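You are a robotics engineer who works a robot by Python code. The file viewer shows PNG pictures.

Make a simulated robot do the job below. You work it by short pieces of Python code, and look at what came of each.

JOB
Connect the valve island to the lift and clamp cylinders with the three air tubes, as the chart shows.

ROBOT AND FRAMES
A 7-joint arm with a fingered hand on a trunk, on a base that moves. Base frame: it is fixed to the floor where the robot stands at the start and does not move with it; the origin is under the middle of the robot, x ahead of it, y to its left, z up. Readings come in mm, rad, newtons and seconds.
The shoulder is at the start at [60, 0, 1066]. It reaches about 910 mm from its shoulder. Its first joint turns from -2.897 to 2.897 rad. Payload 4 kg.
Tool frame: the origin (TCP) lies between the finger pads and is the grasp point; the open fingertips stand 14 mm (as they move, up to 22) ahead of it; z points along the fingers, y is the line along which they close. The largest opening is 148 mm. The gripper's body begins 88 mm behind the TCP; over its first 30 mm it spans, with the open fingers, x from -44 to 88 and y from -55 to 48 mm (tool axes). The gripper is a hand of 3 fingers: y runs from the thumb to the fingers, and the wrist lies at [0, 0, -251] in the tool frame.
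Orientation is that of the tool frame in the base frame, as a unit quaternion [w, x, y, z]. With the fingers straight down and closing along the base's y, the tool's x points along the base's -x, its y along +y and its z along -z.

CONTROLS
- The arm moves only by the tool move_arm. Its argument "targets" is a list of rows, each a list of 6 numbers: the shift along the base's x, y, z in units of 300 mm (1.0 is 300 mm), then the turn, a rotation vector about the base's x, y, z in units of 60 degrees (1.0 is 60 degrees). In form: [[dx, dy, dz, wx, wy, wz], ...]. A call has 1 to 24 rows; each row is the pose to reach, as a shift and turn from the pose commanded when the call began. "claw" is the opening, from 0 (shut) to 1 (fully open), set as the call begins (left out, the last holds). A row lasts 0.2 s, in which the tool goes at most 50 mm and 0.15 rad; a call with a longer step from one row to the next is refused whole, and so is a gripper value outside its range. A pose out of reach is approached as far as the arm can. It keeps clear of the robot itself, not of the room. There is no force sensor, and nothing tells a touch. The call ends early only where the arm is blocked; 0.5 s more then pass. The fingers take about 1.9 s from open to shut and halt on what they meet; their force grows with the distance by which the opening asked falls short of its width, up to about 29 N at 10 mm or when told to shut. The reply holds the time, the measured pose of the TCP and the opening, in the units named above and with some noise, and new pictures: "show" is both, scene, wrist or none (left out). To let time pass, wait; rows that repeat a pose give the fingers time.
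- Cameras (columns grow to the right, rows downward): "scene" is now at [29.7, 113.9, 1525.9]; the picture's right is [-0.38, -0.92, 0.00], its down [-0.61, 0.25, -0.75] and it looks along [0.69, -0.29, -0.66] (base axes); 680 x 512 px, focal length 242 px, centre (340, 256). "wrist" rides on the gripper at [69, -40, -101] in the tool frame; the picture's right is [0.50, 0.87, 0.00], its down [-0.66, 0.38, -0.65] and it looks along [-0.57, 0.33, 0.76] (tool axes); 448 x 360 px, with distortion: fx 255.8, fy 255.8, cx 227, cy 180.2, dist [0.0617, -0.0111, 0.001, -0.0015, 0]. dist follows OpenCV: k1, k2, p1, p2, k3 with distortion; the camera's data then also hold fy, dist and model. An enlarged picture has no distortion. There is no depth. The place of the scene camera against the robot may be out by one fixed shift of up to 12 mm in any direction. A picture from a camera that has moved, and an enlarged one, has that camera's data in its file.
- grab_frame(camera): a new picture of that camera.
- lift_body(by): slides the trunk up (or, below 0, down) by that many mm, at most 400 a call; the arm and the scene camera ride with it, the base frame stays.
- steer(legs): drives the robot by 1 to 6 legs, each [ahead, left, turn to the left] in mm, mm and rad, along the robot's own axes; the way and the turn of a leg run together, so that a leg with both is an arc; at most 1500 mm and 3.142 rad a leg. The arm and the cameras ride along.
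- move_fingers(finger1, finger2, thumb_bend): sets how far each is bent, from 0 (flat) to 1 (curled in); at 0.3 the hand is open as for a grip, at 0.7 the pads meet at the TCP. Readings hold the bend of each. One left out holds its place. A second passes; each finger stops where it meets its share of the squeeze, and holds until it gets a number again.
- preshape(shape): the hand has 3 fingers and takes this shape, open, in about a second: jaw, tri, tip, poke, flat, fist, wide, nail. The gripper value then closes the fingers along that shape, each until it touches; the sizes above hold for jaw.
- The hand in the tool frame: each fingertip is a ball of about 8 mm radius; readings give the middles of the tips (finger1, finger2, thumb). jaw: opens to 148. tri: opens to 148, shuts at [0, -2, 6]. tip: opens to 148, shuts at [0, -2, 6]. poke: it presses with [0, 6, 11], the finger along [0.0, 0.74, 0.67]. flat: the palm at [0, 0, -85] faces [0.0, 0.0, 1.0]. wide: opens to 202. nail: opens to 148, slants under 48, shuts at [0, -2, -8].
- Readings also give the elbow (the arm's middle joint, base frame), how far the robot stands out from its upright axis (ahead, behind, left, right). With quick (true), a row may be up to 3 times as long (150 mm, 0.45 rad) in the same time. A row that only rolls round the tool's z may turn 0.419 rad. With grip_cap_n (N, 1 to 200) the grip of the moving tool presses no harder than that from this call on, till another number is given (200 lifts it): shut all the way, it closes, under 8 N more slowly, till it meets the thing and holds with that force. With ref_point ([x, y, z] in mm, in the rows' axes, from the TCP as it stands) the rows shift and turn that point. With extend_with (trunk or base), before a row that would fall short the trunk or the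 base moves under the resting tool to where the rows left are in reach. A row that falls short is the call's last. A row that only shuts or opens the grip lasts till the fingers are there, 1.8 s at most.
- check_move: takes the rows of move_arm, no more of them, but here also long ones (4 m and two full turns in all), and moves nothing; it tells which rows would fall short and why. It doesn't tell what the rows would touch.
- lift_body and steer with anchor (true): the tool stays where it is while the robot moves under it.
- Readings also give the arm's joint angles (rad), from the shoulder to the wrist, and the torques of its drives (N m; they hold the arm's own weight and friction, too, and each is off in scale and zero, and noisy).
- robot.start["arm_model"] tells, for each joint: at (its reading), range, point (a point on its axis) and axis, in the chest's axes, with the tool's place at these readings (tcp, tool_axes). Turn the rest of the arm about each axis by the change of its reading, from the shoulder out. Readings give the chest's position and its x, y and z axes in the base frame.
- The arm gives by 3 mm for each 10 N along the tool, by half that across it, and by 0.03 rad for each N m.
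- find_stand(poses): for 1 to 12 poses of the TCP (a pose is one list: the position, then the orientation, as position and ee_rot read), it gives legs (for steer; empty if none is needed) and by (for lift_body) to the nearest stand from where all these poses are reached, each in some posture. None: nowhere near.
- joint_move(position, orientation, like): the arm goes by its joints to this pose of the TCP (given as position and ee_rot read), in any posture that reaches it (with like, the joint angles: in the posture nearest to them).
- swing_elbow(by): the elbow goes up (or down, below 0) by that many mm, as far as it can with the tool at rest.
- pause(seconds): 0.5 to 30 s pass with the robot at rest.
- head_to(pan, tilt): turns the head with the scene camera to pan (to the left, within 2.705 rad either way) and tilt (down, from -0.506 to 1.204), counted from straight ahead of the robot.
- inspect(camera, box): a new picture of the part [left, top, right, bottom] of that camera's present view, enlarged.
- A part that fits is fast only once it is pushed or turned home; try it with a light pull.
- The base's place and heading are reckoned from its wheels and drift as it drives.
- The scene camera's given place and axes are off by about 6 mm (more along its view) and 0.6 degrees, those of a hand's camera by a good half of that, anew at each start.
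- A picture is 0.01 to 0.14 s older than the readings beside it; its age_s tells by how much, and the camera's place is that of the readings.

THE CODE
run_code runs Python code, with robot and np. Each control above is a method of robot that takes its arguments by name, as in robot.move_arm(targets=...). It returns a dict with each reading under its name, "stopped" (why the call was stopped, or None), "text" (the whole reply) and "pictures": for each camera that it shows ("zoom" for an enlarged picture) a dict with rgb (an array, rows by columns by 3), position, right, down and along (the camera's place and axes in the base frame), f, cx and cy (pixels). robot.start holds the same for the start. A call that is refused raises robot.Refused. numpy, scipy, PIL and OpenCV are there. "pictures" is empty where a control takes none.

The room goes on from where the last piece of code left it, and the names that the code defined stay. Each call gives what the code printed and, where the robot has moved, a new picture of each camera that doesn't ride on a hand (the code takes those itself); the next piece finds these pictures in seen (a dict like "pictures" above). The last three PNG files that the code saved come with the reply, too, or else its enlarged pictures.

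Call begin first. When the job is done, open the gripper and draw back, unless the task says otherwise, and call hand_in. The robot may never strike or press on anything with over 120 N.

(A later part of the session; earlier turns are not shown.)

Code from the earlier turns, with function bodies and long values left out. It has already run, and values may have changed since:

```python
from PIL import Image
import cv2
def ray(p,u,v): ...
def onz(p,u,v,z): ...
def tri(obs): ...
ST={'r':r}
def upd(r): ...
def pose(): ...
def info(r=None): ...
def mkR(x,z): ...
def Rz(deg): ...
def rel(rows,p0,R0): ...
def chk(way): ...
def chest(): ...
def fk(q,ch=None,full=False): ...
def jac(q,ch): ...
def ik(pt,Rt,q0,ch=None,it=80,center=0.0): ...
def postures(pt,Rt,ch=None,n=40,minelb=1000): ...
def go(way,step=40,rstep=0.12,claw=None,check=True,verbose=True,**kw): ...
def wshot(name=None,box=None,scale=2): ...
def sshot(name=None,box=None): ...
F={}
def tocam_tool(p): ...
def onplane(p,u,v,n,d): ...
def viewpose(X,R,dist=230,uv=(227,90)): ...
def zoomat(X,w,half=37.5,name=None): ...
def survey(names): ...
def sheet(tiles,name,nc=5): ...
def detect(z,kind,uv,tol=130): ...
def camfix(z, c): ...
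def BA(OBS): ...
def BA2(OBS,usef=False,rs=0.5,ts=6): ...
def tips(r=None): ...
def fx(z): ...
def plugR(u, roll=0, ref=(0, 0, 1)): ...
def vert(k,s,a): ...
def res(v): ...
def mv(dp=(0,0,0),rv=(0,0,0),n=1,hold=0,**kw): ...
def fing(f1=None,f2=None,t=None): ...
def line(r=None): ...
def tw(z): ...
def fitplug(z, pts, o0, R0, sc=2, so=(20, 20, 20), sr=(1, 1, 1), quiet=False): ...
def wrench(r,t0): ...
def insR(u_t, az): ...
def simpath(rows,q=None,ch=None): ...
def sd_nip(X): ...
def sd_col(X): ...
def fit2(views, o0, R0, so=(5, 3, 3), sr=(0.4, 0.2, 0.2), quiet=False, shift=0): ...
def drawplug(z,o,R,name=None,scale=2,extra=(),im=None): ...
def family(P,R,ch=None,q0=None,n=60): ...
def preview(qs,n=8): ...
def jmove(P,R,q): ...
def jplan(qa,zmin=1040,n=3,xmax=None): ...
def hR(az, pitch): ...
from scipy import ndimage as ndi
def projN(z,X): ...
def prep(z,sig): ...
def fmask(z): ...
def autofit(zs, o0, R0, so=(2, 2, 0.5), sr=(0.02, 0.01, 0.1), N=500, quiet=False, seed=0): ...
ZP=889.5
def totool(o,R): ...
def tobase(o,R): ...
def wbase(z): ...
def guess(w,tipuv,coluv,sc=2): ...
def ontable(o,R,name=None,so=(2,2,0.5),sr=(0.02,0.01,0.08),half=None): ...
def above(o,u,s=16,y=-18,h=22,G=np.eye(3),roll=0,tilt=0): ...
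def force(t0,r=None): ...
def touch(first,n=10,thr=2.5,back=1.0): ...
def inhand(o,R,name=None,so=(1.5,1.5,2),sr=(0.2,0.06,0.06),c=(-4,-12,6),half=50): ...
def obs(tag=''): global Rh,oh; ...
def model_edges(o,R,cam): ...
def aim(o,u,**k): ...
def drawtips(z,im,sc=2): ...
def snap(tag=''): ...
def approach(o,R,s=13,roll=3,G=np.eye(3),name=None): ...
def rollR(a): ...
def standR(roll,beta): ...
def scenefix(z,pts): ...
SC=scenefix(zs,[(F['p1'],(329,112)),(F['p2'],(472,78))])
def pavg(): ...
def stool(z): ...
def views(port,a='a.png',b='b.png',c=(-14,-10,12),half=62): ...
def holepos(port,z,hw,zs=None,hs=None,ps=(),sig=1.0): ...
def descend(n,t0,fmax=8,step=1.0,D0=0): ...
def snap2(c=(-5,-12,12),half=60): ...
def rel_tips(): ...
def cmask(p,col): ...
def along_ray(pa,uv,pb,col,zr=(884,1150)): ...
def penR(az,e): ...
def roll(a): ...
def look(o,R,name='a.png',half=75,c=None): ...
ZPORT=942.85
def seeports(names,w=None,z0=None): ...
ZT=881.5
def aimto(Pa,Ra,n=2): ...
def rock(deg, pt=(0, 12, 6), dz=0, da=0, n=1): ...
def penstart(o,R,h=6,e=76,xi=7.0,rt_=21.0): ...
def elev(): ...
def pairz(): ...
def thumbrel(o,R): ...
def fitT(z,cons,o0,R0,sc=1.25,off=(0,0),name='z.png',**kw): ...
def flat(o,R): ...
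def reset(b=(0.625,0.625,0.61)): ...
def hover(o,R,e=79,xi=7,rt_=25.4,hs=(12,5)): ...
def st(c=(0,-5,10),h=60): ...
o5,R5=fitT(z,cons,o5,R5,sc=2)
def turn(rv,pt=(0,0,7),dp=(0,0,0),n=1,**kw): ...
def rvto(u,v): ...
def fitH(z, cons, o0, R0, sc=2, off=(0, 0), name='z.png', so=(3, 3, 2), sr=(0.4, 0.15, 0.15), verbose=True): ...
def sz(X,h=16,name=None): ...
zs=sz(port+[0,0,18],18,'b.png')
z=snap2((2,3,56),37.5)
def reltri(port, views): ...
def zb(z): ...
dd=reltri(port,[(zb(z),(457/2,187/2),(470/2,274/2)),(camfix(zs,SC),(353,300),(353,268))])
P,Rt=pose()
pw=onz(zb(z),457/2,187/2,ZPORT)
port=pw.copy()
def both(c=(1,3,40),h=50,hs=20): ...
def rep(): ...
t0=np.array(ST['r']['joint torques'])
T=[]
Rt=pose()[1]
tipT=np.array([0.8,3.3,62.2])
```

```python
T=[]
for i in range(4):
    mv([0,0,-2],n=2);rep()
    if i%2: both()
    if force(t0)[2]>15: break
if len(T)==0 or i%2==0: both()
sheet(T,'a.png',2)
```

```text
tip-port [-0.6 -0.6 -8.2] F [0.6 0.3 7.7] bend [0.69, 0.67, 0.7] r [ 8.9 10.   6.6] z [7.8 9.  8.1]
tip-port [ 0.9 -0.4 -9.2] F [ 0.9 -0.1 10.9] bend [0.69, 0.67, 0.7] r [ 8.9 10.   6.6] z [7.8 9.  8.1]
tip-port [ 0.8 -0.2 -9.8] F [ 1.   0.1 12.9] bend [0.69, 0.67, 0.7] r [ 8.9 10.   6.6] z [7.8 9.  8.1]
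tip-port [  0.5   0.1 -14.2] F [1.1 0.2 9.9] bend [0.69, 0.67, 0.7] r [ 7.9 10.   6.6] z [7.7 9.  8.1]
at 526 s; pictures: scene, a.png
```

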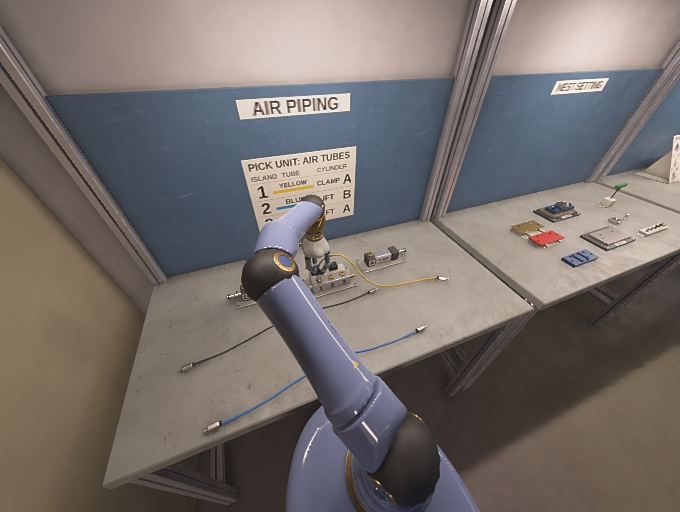

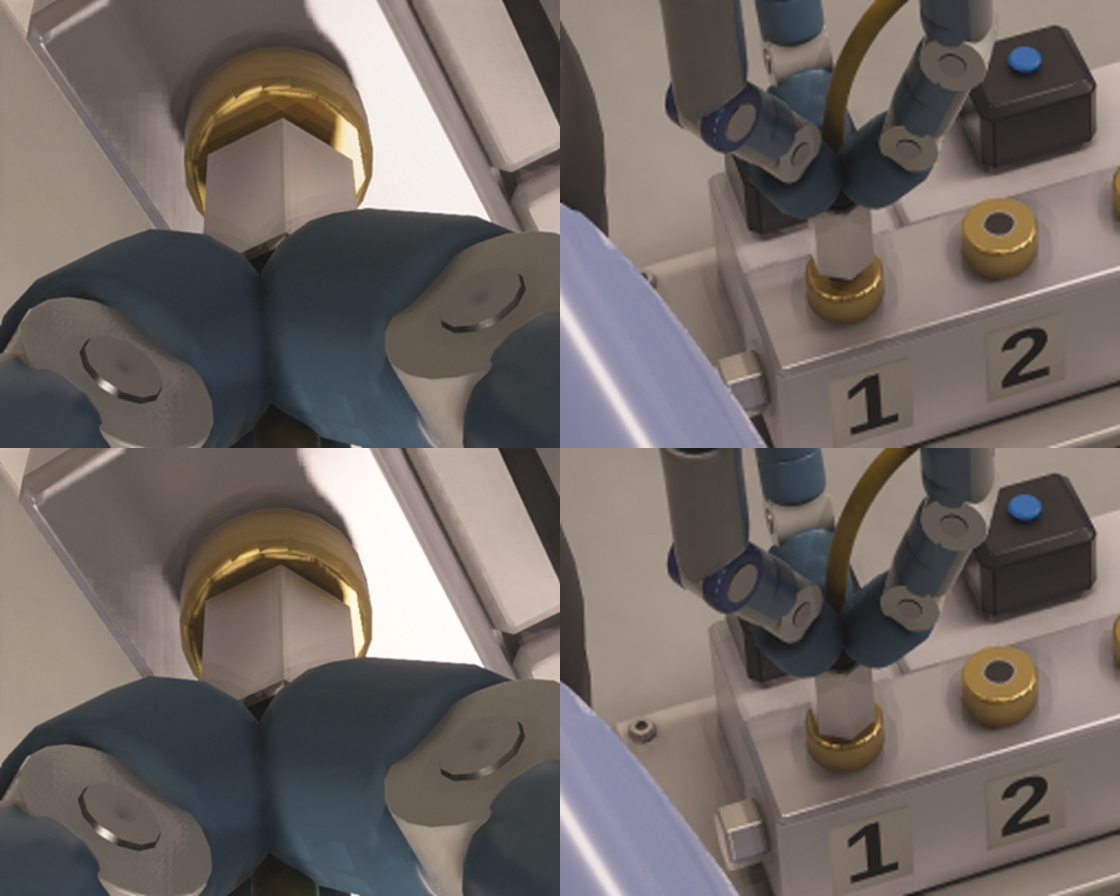

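```python
T=[]
for i in range(2):
    mv([0,0,-2],n=2);rep()
both()
for i in range(9):
    mv([0,0,3 if force(t0)[2]>2 else 1.5],n=2);rep()
    if force(t0)[2]<-8: break
both()
sheet(T,'a.png',2)
```

```text
tip-port [  0.7  -0.1 -14.6] F [ 1.8 -0.1 10.7] bend [0.69, 0.67, 0.7] r [ 7.9 10.   6.6] z [7.7 9.  8.1]
tip-port [  1.1   0.1 -14.8] F [ 2.4 -0.6 15.4] bend [0.69, 0.67, 0.7] r [ 7.9 10.   6.6] z [7.7 9.  8.1]
tip-port [  1.    0.2 -14.4] F [ 3.4 -0.4 10.6] bend [0.69, 0.67, 0.7] r [ 7.9 10.   6.6] z [7.7 9.  8.1]
tip-port [ -0.1  -1.9 -13.3] F [ 3.4 -0.7  4.4] bend [0.69, 0.67, 0.7] r [ 7.9 10.   6.6] z [7.7 9.  8.1]
tip-port [  0.1  -1.9 -12.3] F [ 2.9 -1.  -1.4] bend [0.69, 0.67, 0.7] r [ 7.9 10.   6.6] z [7.7 9.  8.1]
tip-port [ -0.2  -1.8 -12.4] F [ 1.4 -0.9 -2.2] bend [0.69, 0.67, 0.7] r [ 7.9 10.   6.6] z [7.7 9.  8.1]
tip-port [ -1.   -0.7 -11.5] F [ 1.1 -0.7 -4.8] bend [0.69, 0.67, 0.7] r [ 7.9 10.   6.6] z [7.7 9.  8.1]
tip-port [ -0.4  -0.4 -11.6] F [ 1.6 -0.7 -8. ] bend [0.69, 0.67, 0.7] r [ 7.9 10.   7.2] z [7.7 9.  8. ]
tip-port [  0.6  -1.2 -10.7] F [  1.1  -0.4 -10.8] bend [0.69, 0.67, 0.7] r [ 7.4 10.   7.2] z [9.1 9.  8. ]
at 532 s; pictures: scene, a.png
```

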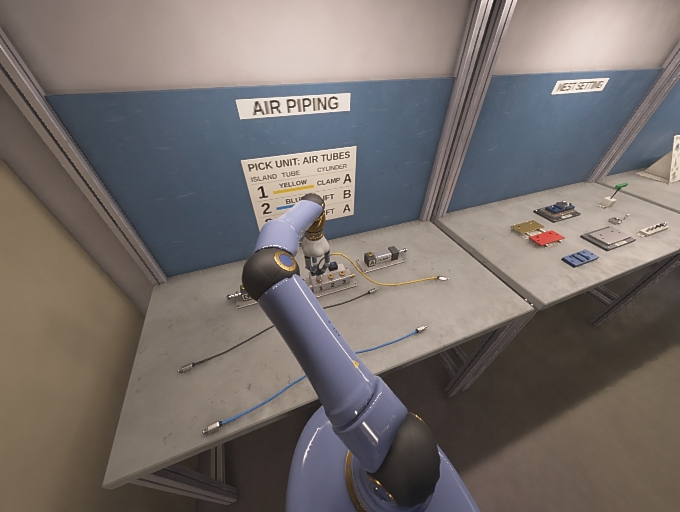

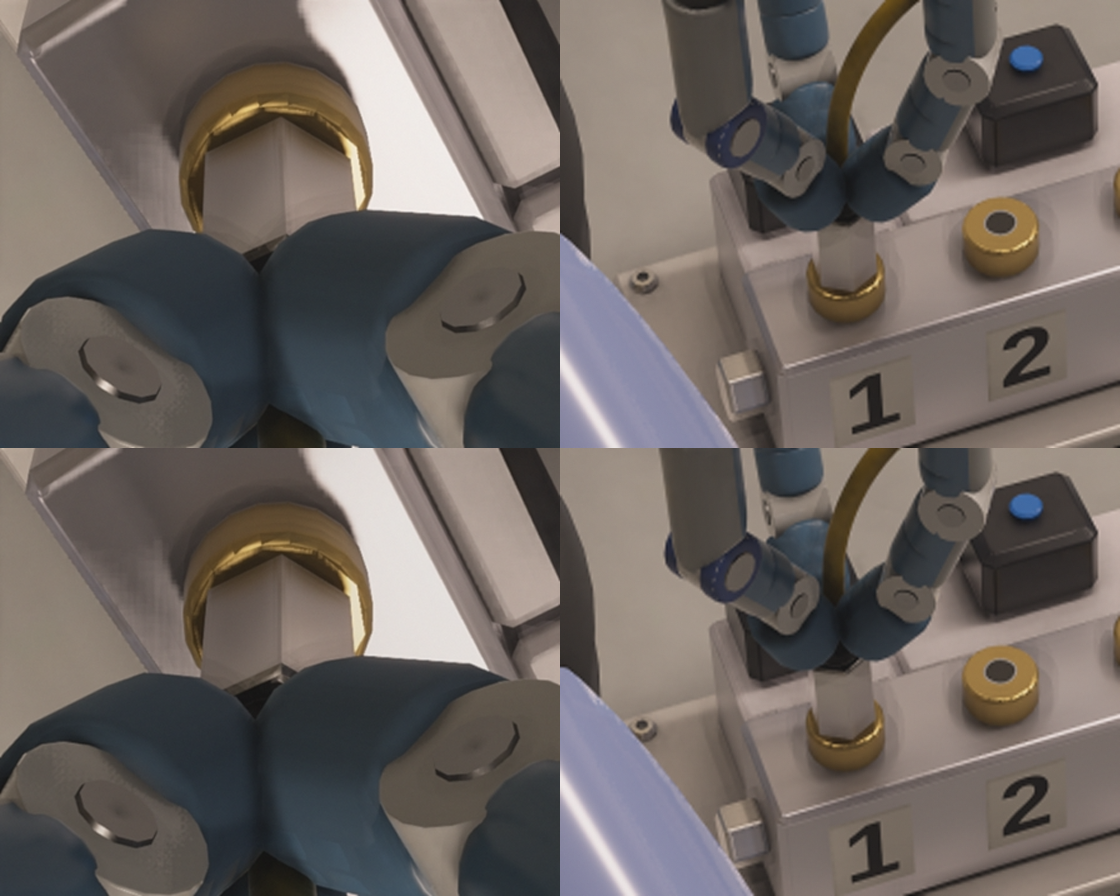

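```python
mv([0,0,-4],n=2);rep()
mv(n=1,claw=0.33);upd(robot.pause(seconds=0.5));print(tips())
Rt=pose()[1]
mv([0,0,40],n=3);mv(-Rt[:,1]*25+[0,0,70],n=4);info()
w=wshot('w.png');zs=sz(port+[0,-40,20],60,'b.png')
```

```text
tip-port [  1.6  -1.4 -11.9] F [ 1.2 -0.1 -3.6] bend [0.69, 0.67, 0.7] r [ 7.4 10.   7.2] z [9.1 9.  8. ]
bend [0.57, 0.57, 0.57] r [32.  32.  31.3] z [4.5 5.8 5.8]
t 536.1 pos [860.3, -102.9, 1102.7] x [0.926, 0.377, -0.002] z [-0.002, -0.0, -1.0] open 49.7 stop None
  J [-0.536, 0.878, -1.194, 1.178, 0.796, 1.553, 0.586] elbow [577.6, 57.2, 1338.3] base [259.7, -17.8, -0.103] chestz 1128.9
at 536 s; pictures: scene, w.png, b.png
```

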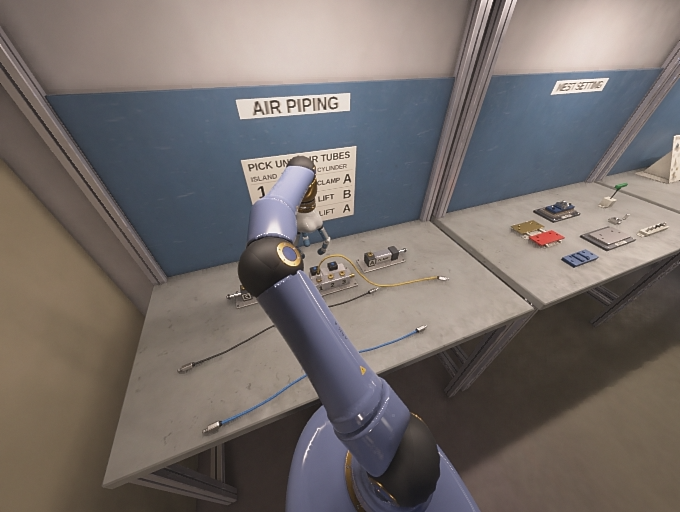

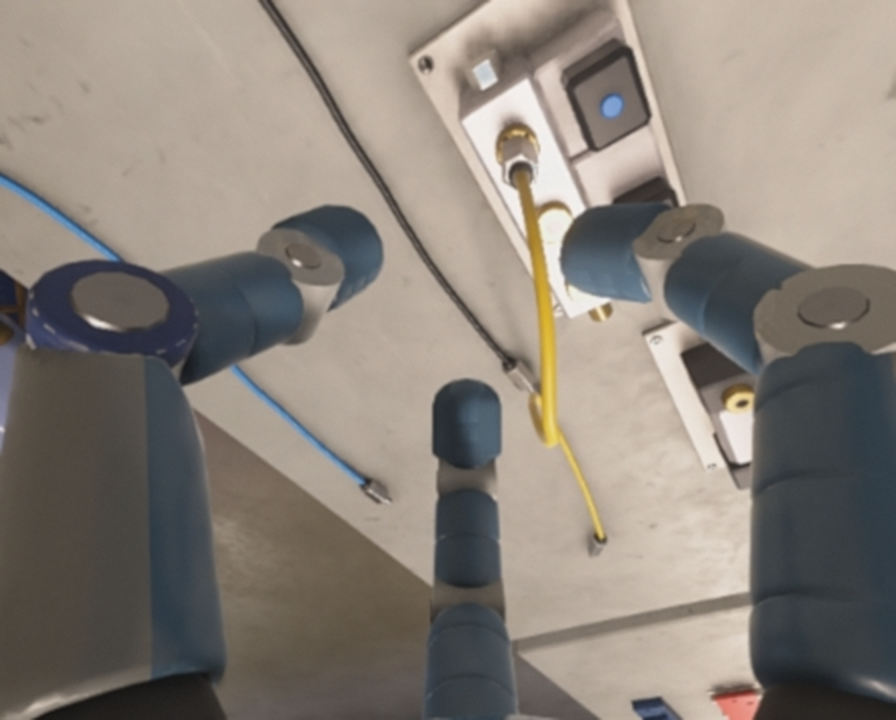

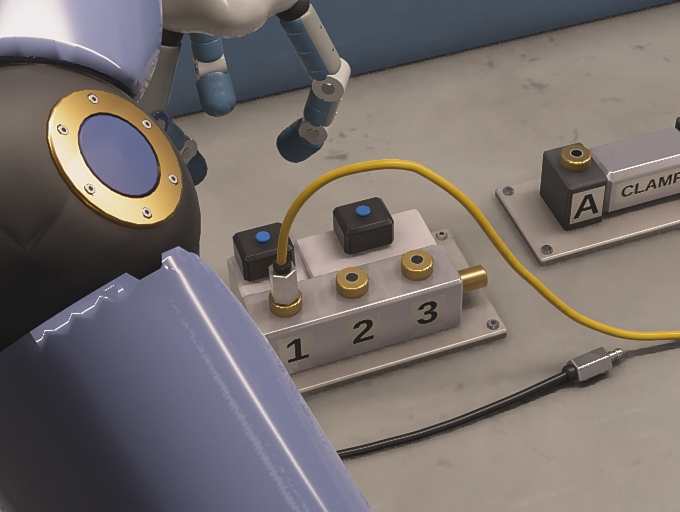

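```python
wb=wbase(w);S=camfix(zs,SC)
my=cmask(zs,'y')
# yellow points in the scene zoom, matched along their rays in the wrist picture
mw=cmask(w,'y');dt=ndi.distance_transform_edt(~mw)
for uv in [(287,225),(310,185),(350,166),(400,165),(450,190),(490,235),(520,275),(560,308),(620,334)]:
    c,d=ray(S,*uv);zz=np.arange(884,1080,1.0);X=c+d*((zz-c[2])/d[2])[:,None];U=projN(wb,X)
    ok=(U[:,0]>1)&(U[:,0]<446)&(U[:,1]>1)&(U[:,1]<358);e=np.where(ok,ndi.map_coordinates(dt,[U[:,1].clip(0,359),U[:,0].clip(0,447)],order=1),99)
    g=X[e<e.min()+0.5];print(uv,g[0].round(0),g[-1].round(0),e.min().round(1))
print('black R',onz(wb,508/2,364/2,ZP),onz(wb,535/2,393/2,ZP),onz(S,570,372,ZP),onz(S,622,352,ZP))
print('blue R',onz(wb,366/2,485/2,ZP),onz(wb,390/2,503/2,ZP))
print('yellow R',onz(wb,600/2,538/2,ZP),onz(wb,594/2,556/2,ZP))
print('clampA',tri([(wb,738/2,399/2),(S,576,154)]))
print('p3',onz(S,417,260,ZPORT),'p2',onz(S,351,277,ZPORT))
for uv in [(420,245),(340,125),(280,25)]: print(onz(wb,uv[0]/2,uv[1]/2,ZT+3))
```

```text
(287, 225) [ 871. -134. 1008.] [ 868. -133. 1011.] 0.0
(310, 185) [ 864. -148. 1041.] [ 861. -146. 1044.] 0.0
(350, 166) [ 851. -168. 1057.] [ 846. -166. 1062.] 0.0
(400, 165) [ 834. -193. 1061.] [ 833. -192. 1062.] 0.0
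(450, 190) [ 825. -222. 1036.] [ 821. -220. 1040.] 0.0
(490, 235) [ 813. -244.  998.] [ 807. -240. 1005.] 0.0
(520, 275) [ 809. -267.  955.] [ 801. -261.  965.] 0.0
(560, 308) [ 799. -294.  920.] [ 790. -287.  932.] 0.0
(620, 334) [ 780. -332.  892.] [ 771. -324.  905.] 0.0
black R [ 766.54 -285.54  889.5 ] [ 766.2  -327.39  889.5 ] [ 770.   -285.43  889.5 ] [ 767.95 -325.74  889.5 ]
blue R [ 557.11 -335.43  889.5 ] [ 554.61 -374.57  889.5 ]
yellow R [ 700.02 -572.29  889.5 ] [ 675.14 -604.66  889.5 ]
clampA (array([ 900.5 , -371.06,  943.38]), array([1.66, 1.66]))
p3 [ 863.06 -220.64  942.85] p2 [ 869.88 -175.09  942.85]
[ 777.73 -161.35  884.5 ]
[791.04 -74.46 884.5 ]
[801.95 -22.83 884.5 ]
at 536 s; pictures: none, as the robot has not moved
```

```python
F['p1']=port.copy();F['p2']=np.array([868.,-175,ZPORT]);F['p3']=np.array([862.,-220.7,ZPORT]);F['clampA']=np.array([900.5,-371,943.])
upd(robot.swing_elbow(by=80));info()
o=np.array([767.5,-313,ZP]);R=plugR([0.03,1,0])
P,Rp,a=penstart(o,R,60,83,7,45)
r=go([(np.array([760,-150,1110.]),penR(190,90)),(np.array([705,-260,1080.]),penR(268,88))],rstep=0.14)
```

```text
t 537.2 pos [860.4, -103.3, 1102.5] x [0.926, 0.377, -0.004] z [-0.004, -0.001, -1.0] open 49.7 stop None
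  J [-0.265, 0.658, -0.545, 1.173, 0.326, 1.396, 0.843] elbow [554.1, -5.5, 1376.5] base [259.7, -17.8, -0.103] chestz 1128.7
t 541.8 pos [705.3, -259.9, 1082.1] x [-0.999, 0.032, -0.001] z [-0.001, -0.04, -0.999] open 49.7 stop None
  J [0.295, 0.316, -0.169, 1.702, 0.023, 1.108, -2.103] elbow [446.6, -83.3, 1436.9] base [259.7, -17.7, -0.103] chestz 1128.7
at 542 s; pictures: scene
```

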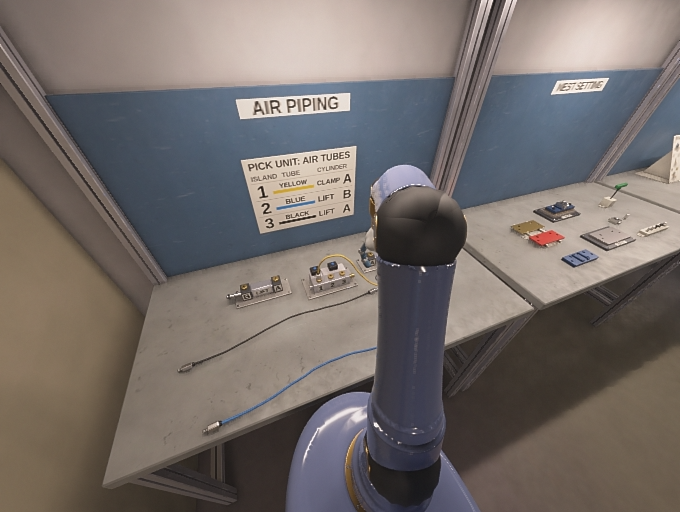

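```python
mv(n=1,grip_cap_n=8)
fing(0.665,0.665,0.5);upd(robot.pause(seconds=1));fing(0.665,0.665,0.5);print(tips())
P,Rp,a=penstart(o,R,30,83,7,45)
go([(P+[-40,0,0],Rp)])
w=wshot('w.png')
o,R=flat(*ontable(o,R,'z.png',so=(3,3,0.5),sr=(0.02,0.01,0.1)))
```

```text
bend [0.66, 0.66, 0.5] r [16.4 15.7 45.5] z [5.3 5.9 6.3]
t 546.5 pos [729.1, -274.2, 930.9] x [-0.999, 0.035, 0.012] z [-0.016, -0.12, -0.993] open 39.0 stop None
  J [0.264, 0.593, -0.164, 1.799, -0.035, 0.709, -2.011] elbow [521.9, -110.8, 1386.0] base [259.7, -17.8, -0.103] chestz 1128.8
o [ 766.45 -314.94  888.38] u [0.014, 1.0, 0.014] n [-0.02 -0.01  1.  ] tip [ 766.27 -327.93  888.2 ] score 65.8
at 546 s; pictures: scene, w.png, z.png
```

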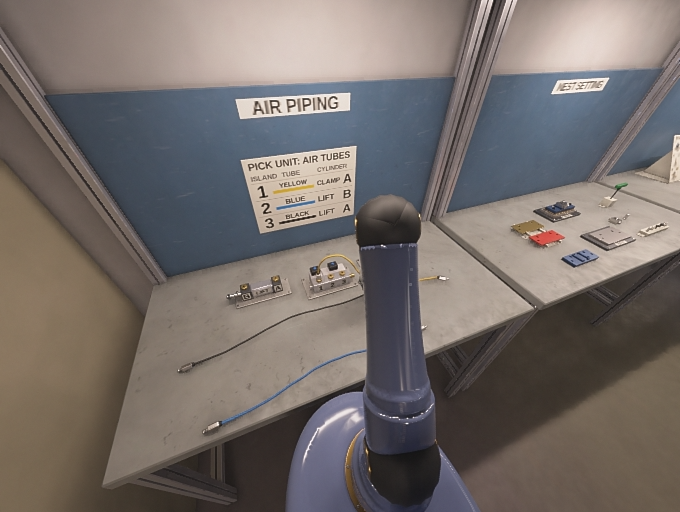

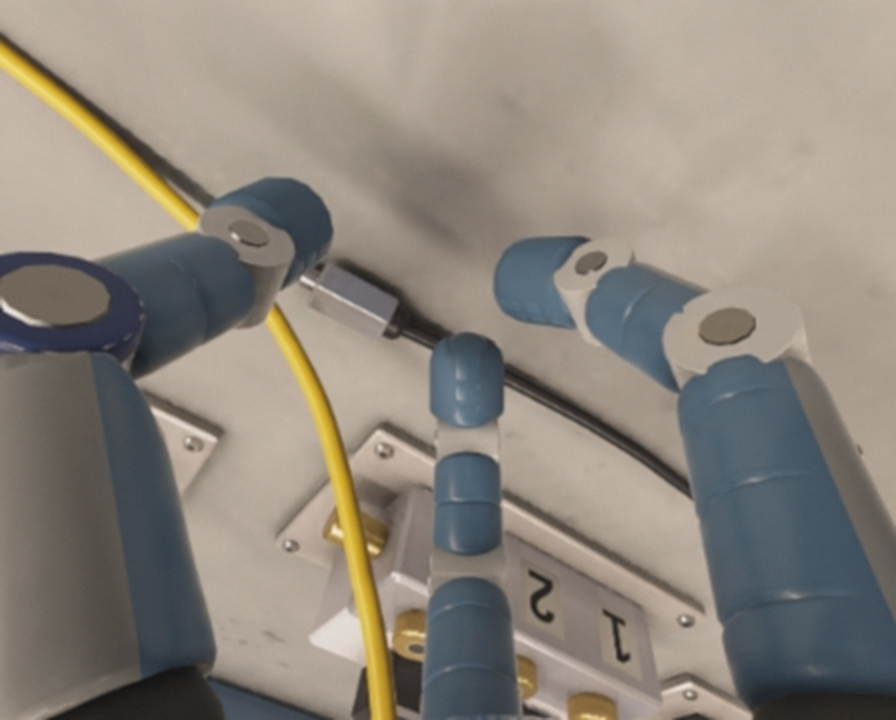

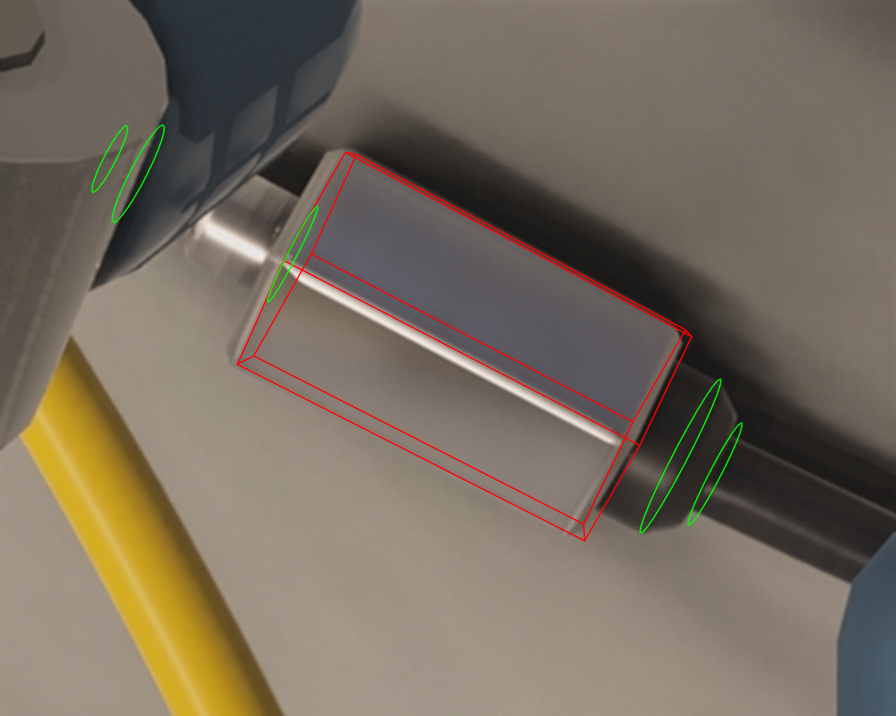

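```python
P,Rp,a=penstart(o,R,16,83.5,7,45);aimto(P,Rp,5)
o,R=flat(*ontable(o,R,None))
o,R,a=hover(o,R,e=83.5,xi=6.8,rt_=45,hs=(9,5))
t0=np.array(ST['r']['joint torques']);w=wshot('w.png')
```

```text
o [ 766.27 -314.1   889.82] u [0.012, 1.0, 0.014] n [ 0.01 -0.01  1.  ] tip [ 766.12 -327.1   889.64] score 69.9
o [ 766.3  -315.23  889.99] u [0.019, 1.0, 0.011] n [-0.   -0.01  1.  ] tip [ 766.05 -328.23  889.85] score 67.1
o [ 765.69 -316.5   890.1 ] u [0.022, 1.0, -0.001] n [0. 0. 1.] tip [ 765.4  -329.49  890.11] score 59.9
[[46.2, 14.3, 9.6], [45.8, -14.0, 9.0], [-6.9, 0.2, 14.5]] 17.326741763005657 83.7
at 550 s; pictures: scene, z.png, w.png
```

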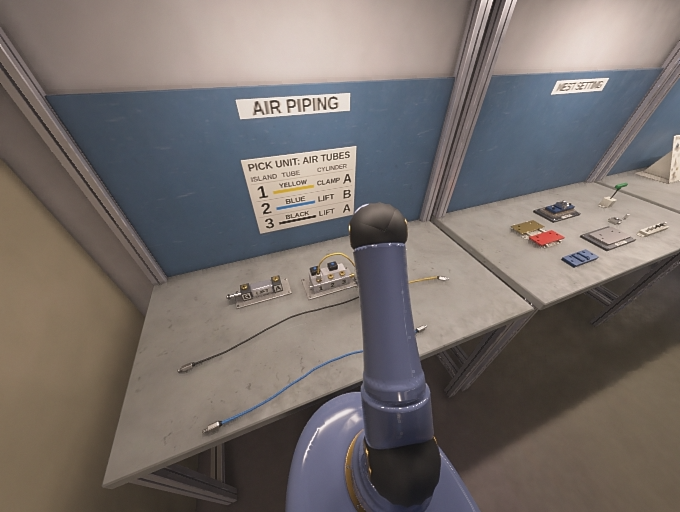

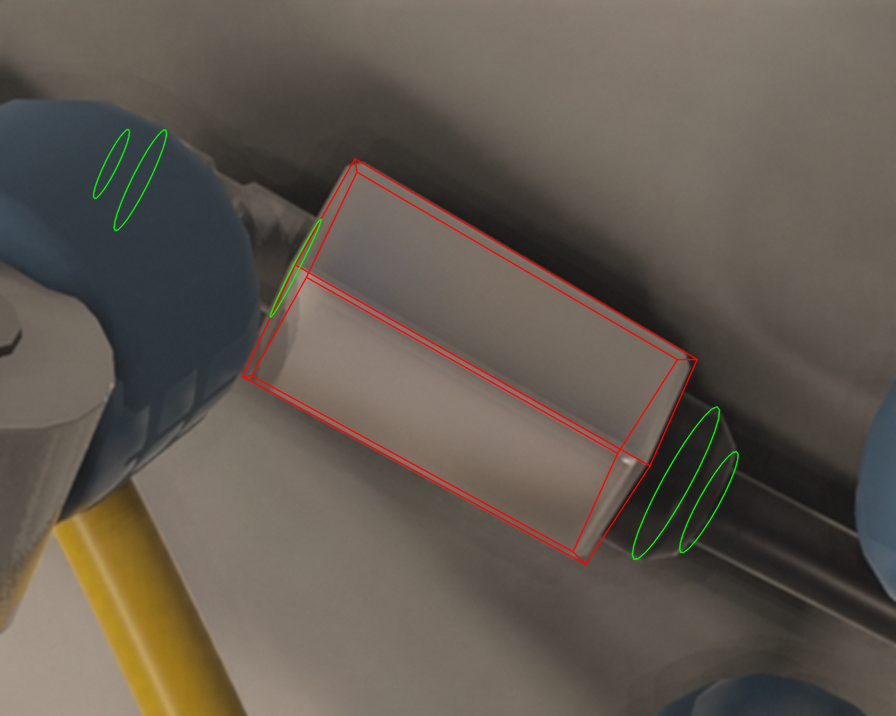

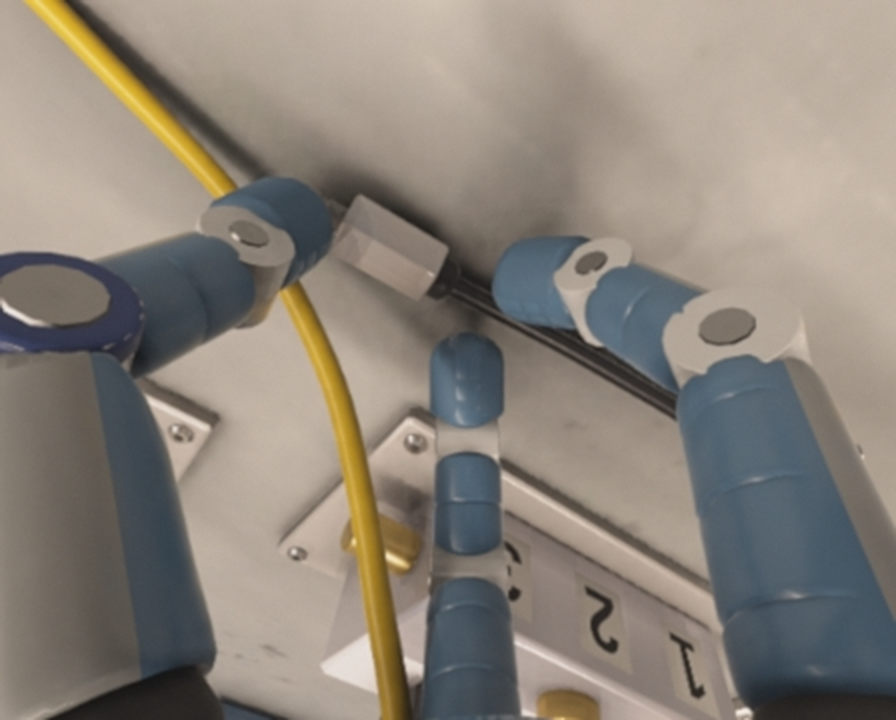

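```python
T=[]
mv([0,0,-4],n=3);t0=np.array(ST['r']['joint torques']);st((0,-14,12),80)
mv([0,0,-3.3],n=3);st((0,-14,12),80)
fing(0.695,0.695,0.505);z=st((0,-14,12),80)
sheet(T,'a.png',2)
```

```text
[[48.0, 14.0, 4.6], [47.5, -14.3, 4.0], [-5.2, -0.2, 9.5]] 12.3 [-0. -0. -0.] bend [0.66, 0.66, 0.5] r [16.4 15.7 45.5] z [5.3 5.9 6.3] 83.7
[[46.7, 13.6, 2.7], [46.3, -14.7, 2.1], [-6.6, -1.2, 8.0]] 10.4 [ 0.2 -0.8  2. ] bend [0.66, 0.66, 0.5] r [16.4 15.7 45.7] z [5.3 5.9 6. ] 83.6
[[44.6, 8.5, 1.3], [44.0, -11.1, 1.6], [-5.6, -1.0, 7.1]] 9.4 [ 0.5 -0.8  3.5] bend [0.68, 0.67, 0.51] r [11.3 11.5 44.4] z [7.2 7.  7.4] 83.2
at 553 s; pictures: scene, a.png
```

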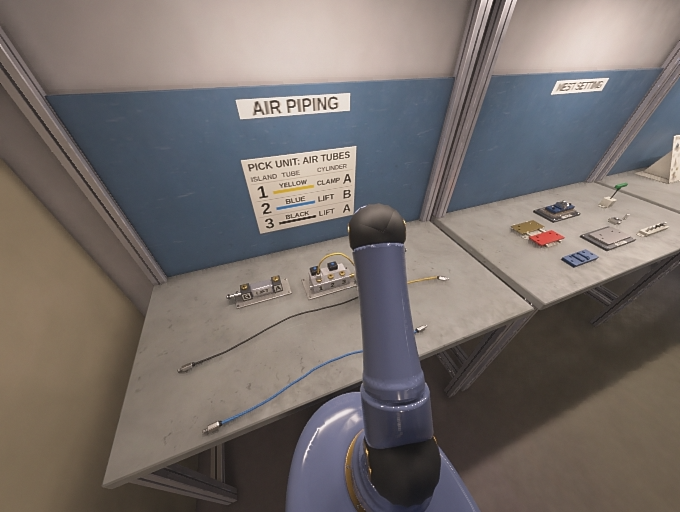

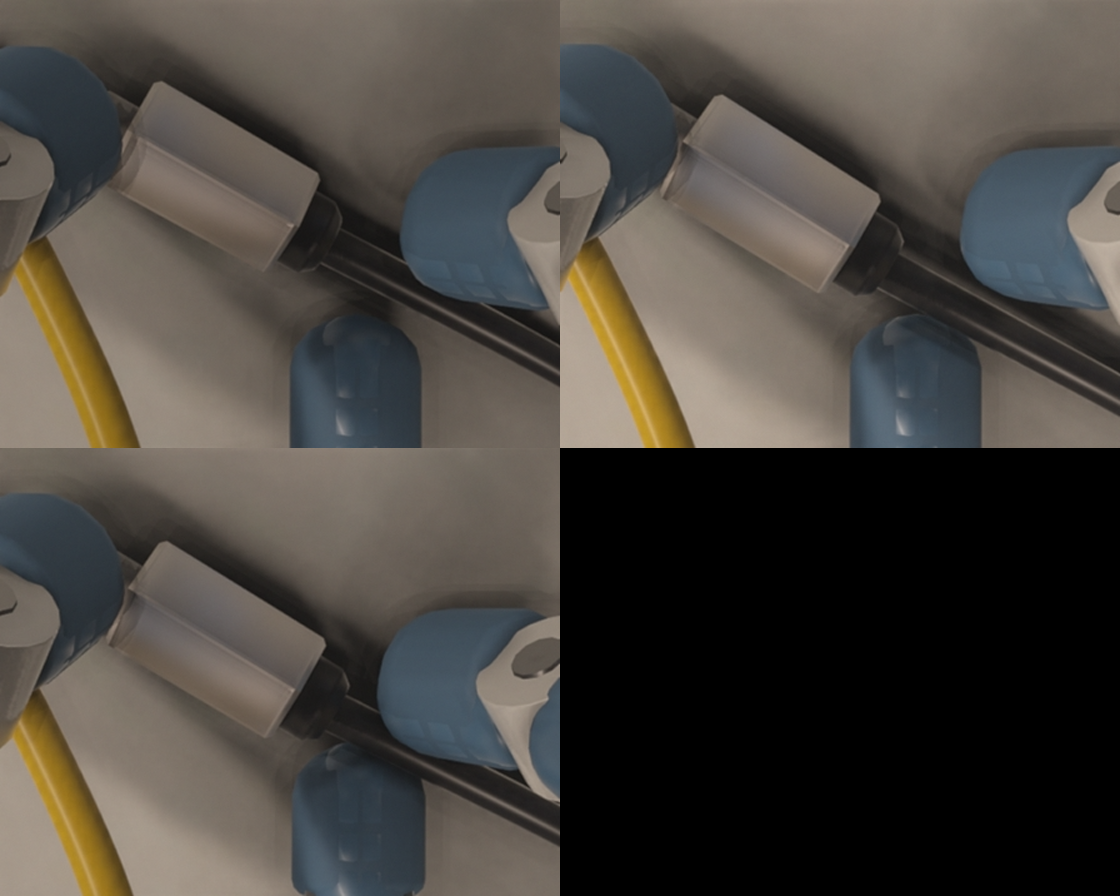

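```python
T=[]
rock(-10,pt=(0,5.5,7),dz=3,n=3);st((0,-10,12),80)
rock(-15,pt=(0,5.5,7),dz=4,da=1,n=3);st((0,-10,12),80)
sheet(T,'a.png',2);info()
```

```text
[[44.2, 9.7, 4.2], [44.4, -10.3, 3.8], [-3.8, -0.2, 18.8]] 12.0 [0.5 1.4 1.2] bend [0.68, 0.68, 0.5] r [11.2 11.5 44.9] z [6.6 7.  6.2] 73.6
[[43.4, 9.5, 7.8], [43.5, -10.5, 7.4], [0.8, -0.3, 34.3]] 15.6 [1.  2.7 0.1] bend [0.68, 0.68, 0.5] r [11.2 11.5 44.9] z [6.6 7.  6.2] 58.6
t 554.9 pos [767.1, -274.9, 905.9] x [-1.0, 0.019, 0.001] z [-0.011, -0.521, -0.853] open 36.4 stop None
  J [-0.265, 0.789, -0.56, 1.817, -0.302, 0.518, -1.524] elbow [586.1, -0.5, 1344.6] base [259.7, -17.8, -0.103] chestz 1128.9
at 555 s; pictures: scene, a.png
```

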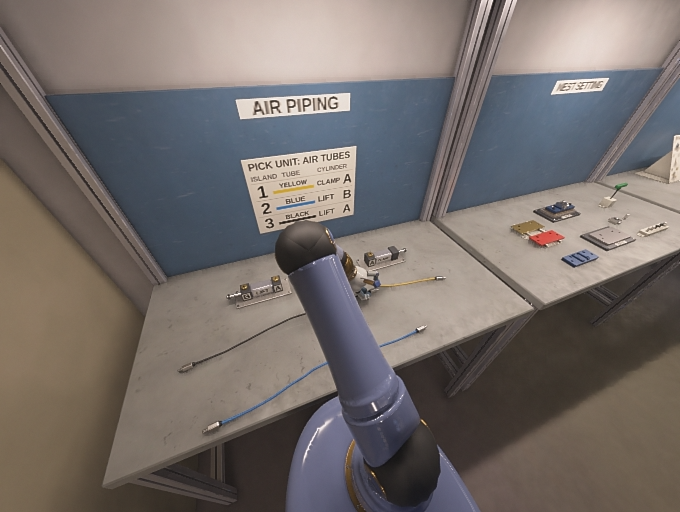

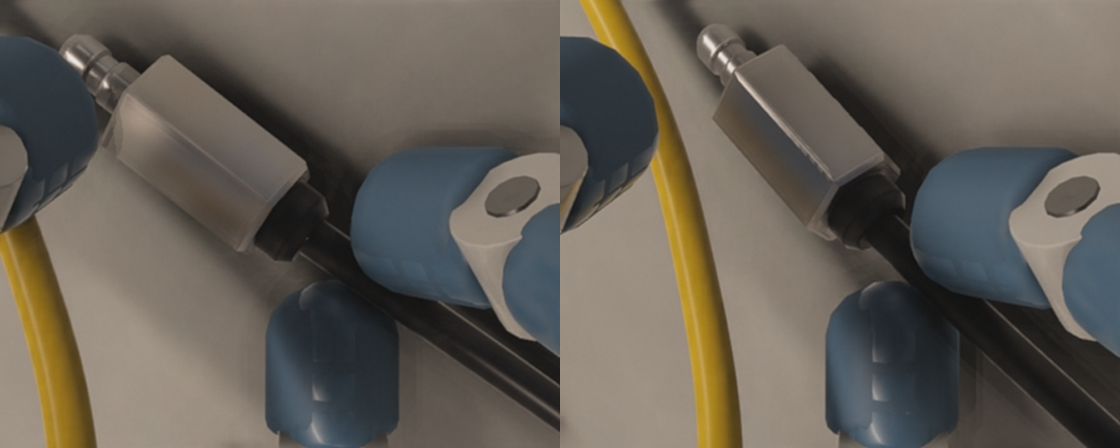

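```python
T=[]
rock(-16,pt=(0,5.5,7),dz=3,da=2,n=3);st((0,-5,16),70)
rock(-15,pt=(0,5.5,7),dz=3,da=2,n=3);z=st((0,-2,18),60)
sheet(T,'a.png',2);info()
Image.fromarray(cv2.resize(z['rgb'],None,fx=2,fy=2,interpolation=cv2.INTER_CUBIC)).save('z.png')
```

```text
[[41.8, 9.6, 11.6], [41.7, -10.4, 11.1], [8.1, -0.4, 48.7]] 19.3 [ 2.   4.5 -1.9] bend [0.68, 0.68, 0.5] r [11.2 11.5 44.9] z [6.6 7.  6.2] 42.7
[[39.5, 9.6, 14.4], [39.3, -10.4, 14.0], [16.6, -0.0, 59.1]] 22.2 [ 2.7  5.2 -5.1] bend [0.68, 0.68, 0.5] r [11.2 11.5 44.9] z [6.6 7.  6.2] 27.6
t 557.3 pos [766.8, -273.6, 911.9] x [-1.0, 0.023, -0.0] z [-0.021, -0.886, -0.463] open 36.2 stop None
  J [-0.744, 1.239, -0.949, 1.822, -0.4, 0.534, -1.068] elbow [597.2, 145.1, 1220.0] base [259.7, -17.8, -0.103] chestz 1129.3
at 557 s; pictures: scene, a.png, z.png
```

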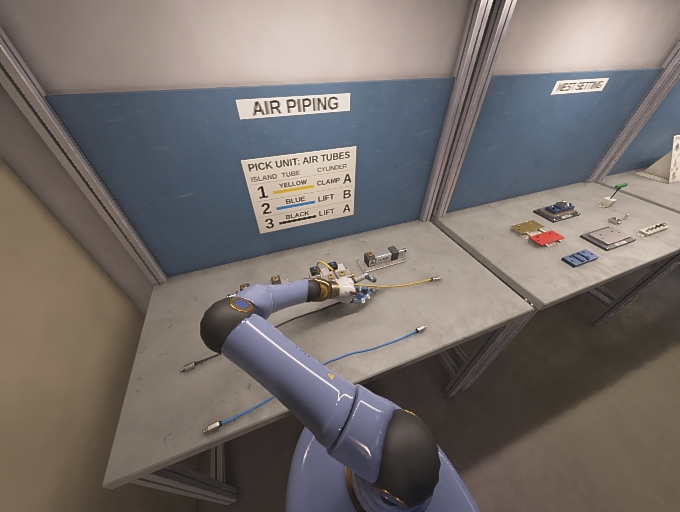

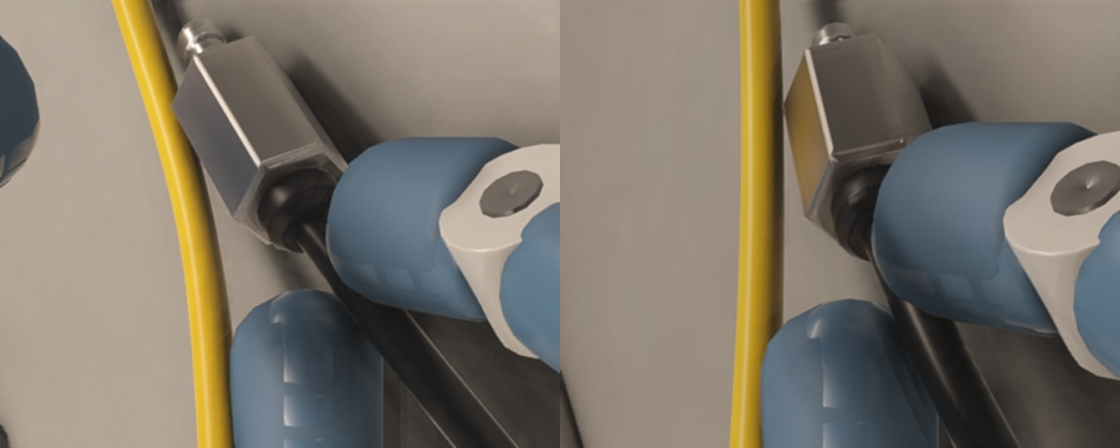

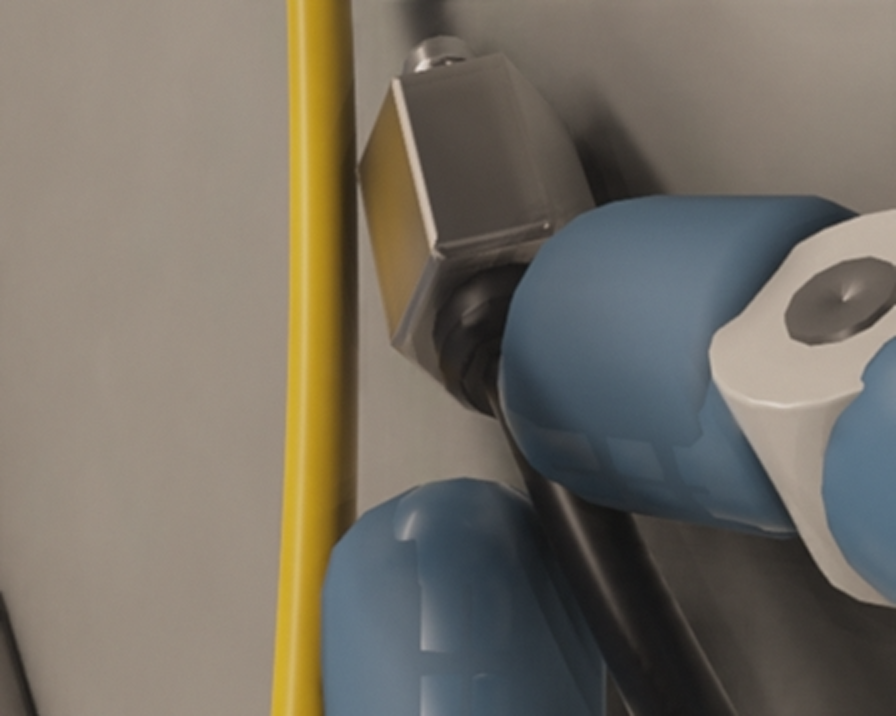

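```python
w=wshot('w.png');zs=sz([790,-280,930],40,'b.png')
cons=[('v',0,0,(503,53)),('v',1,0,(396,78)),('v',2,0,(359,174)),('v',5,0,(566,130)),('v',1,1,(438,254)),('v',2,1,(394,347)),('v',0,1,(551,227)),('c',(434,340)),('c',(475,410)),('n',(404,70)),('n',(440,36))]
o9,R9=fitT(z,cons,o5,R5,sc=2,name=None)
print(R9[:,0]*(7-o9[2])/R9[2,0]+o9)
for uv,wd in (((320,20),64),((322,250),70),((318,500),73)):
    c,d=ray(z,uv[0]/2,uv[1]/2);dep=6/(wd/2)*z['f'];print(c+d*dep/(d@z['along']))
```

```text
o [ 1.18 -1.12 49.6 ] u [0.001, 0.151, -0.989] n [-0.17 -0.97 -0.15] tip [ 1.16 -3.09 62.45] sd [0.81 0.48 1.9 ] [1.17 0.47 0.72] shift [0. 0. 0.] 
 res [-0.2  0.1 -0.2 -0.2  0.1 -1.   0.  -1.4 -0.4 -0.2  0.2  0.5  1.3 -0.  -0.5 -0.3  0.1  1.1]
base [ 764.59 -318.05  889.93] [0.02 0.95 0.32] [ 0.16 -0.32  0.93] tip [ 764.32 -330.34  885.72]
  tip [9.9 5.3 6.6] in plug [43.49  8.57 -1.34]
  tip [-10.1   5.5   7. ] in plug [ 43.1  -11.18   1.85]
  tip [  0.2 -44.9   6.2] in plug [36.29  7.58 49.27]
[1.23 5.39 7.  ]
[ -5.38 -12.22  74.32]
[-12.04  -7.13  46.49]
[-22.37  -1.07  26.95]
at 557 s; pictures: w.png, b.png
```

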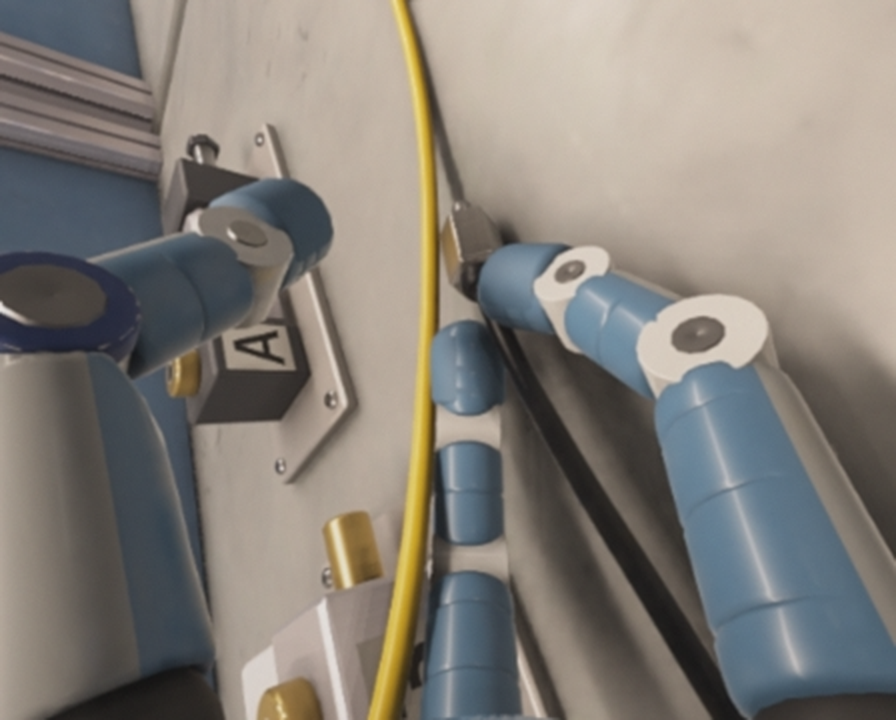

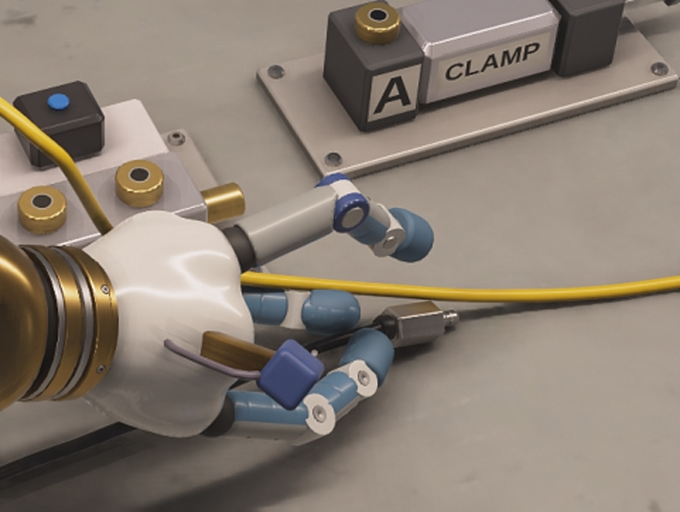

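```python
rock(31,pt=(0,5.5,7),dz=-5,da=-3,n=6);rock(23,pt=(0,5.5,7),dz=-5,da=-1,n=5);print(pairz(),elev())
fing(0.65,0.65,0.5);print(tips())
mv([0,0,16],n=3)
mv(n=1,claw=0.3);upd(robot.pause(seconds=0.5));fing(0.665,0.665,0.5);upd(robot.pause(seconds=1));fing(0.665,0.665,0.5);print(tips())
o,R=flat(*ontable(o,R,None,so=(3,2,0.5)))
o,R,a=hover(o,R,e=84.5,xi=6.8,rt_=45,hs=(9,5))
w=wshot('w.png')
```

```text
12.50350640805982 81.4
bend [0.65, 0.65, 0.5] r [17.2 16.8 44.9] z [6.2 5.1 6.2]
bend [0.66, 0.66, 0.5] r [15.5 15.7 44.4] z [6.3 6.2 5.6]
o [ 763.3  -315.48  889.31] u [0.006, 1.0, 0.001] n [-0. -0.  1.] tip [ 763.23 -328.48  889.29] score 33.9
o [ 756.56 -313.51  889.96] u [0.244, 0.97, 0.014] n [ 0.03 -0.02  1.  ] tip [ 753.39 -326.11  889.79] score 67.9
o [ 753.31 -312.63  889.63] u [0.318, 0.948, 0.014] n [ 0.   -0.02  1.  ] tip [ 749.19 -324.96  889.44] score 66.3
[[44.1, 13.1, 10.6], [45.9, -14.0, 10.6], [-6.5, -4.4, 16.4]] 18.62319335328118 84.3
at 569 s; pictures: scene, z.png, w.png
```

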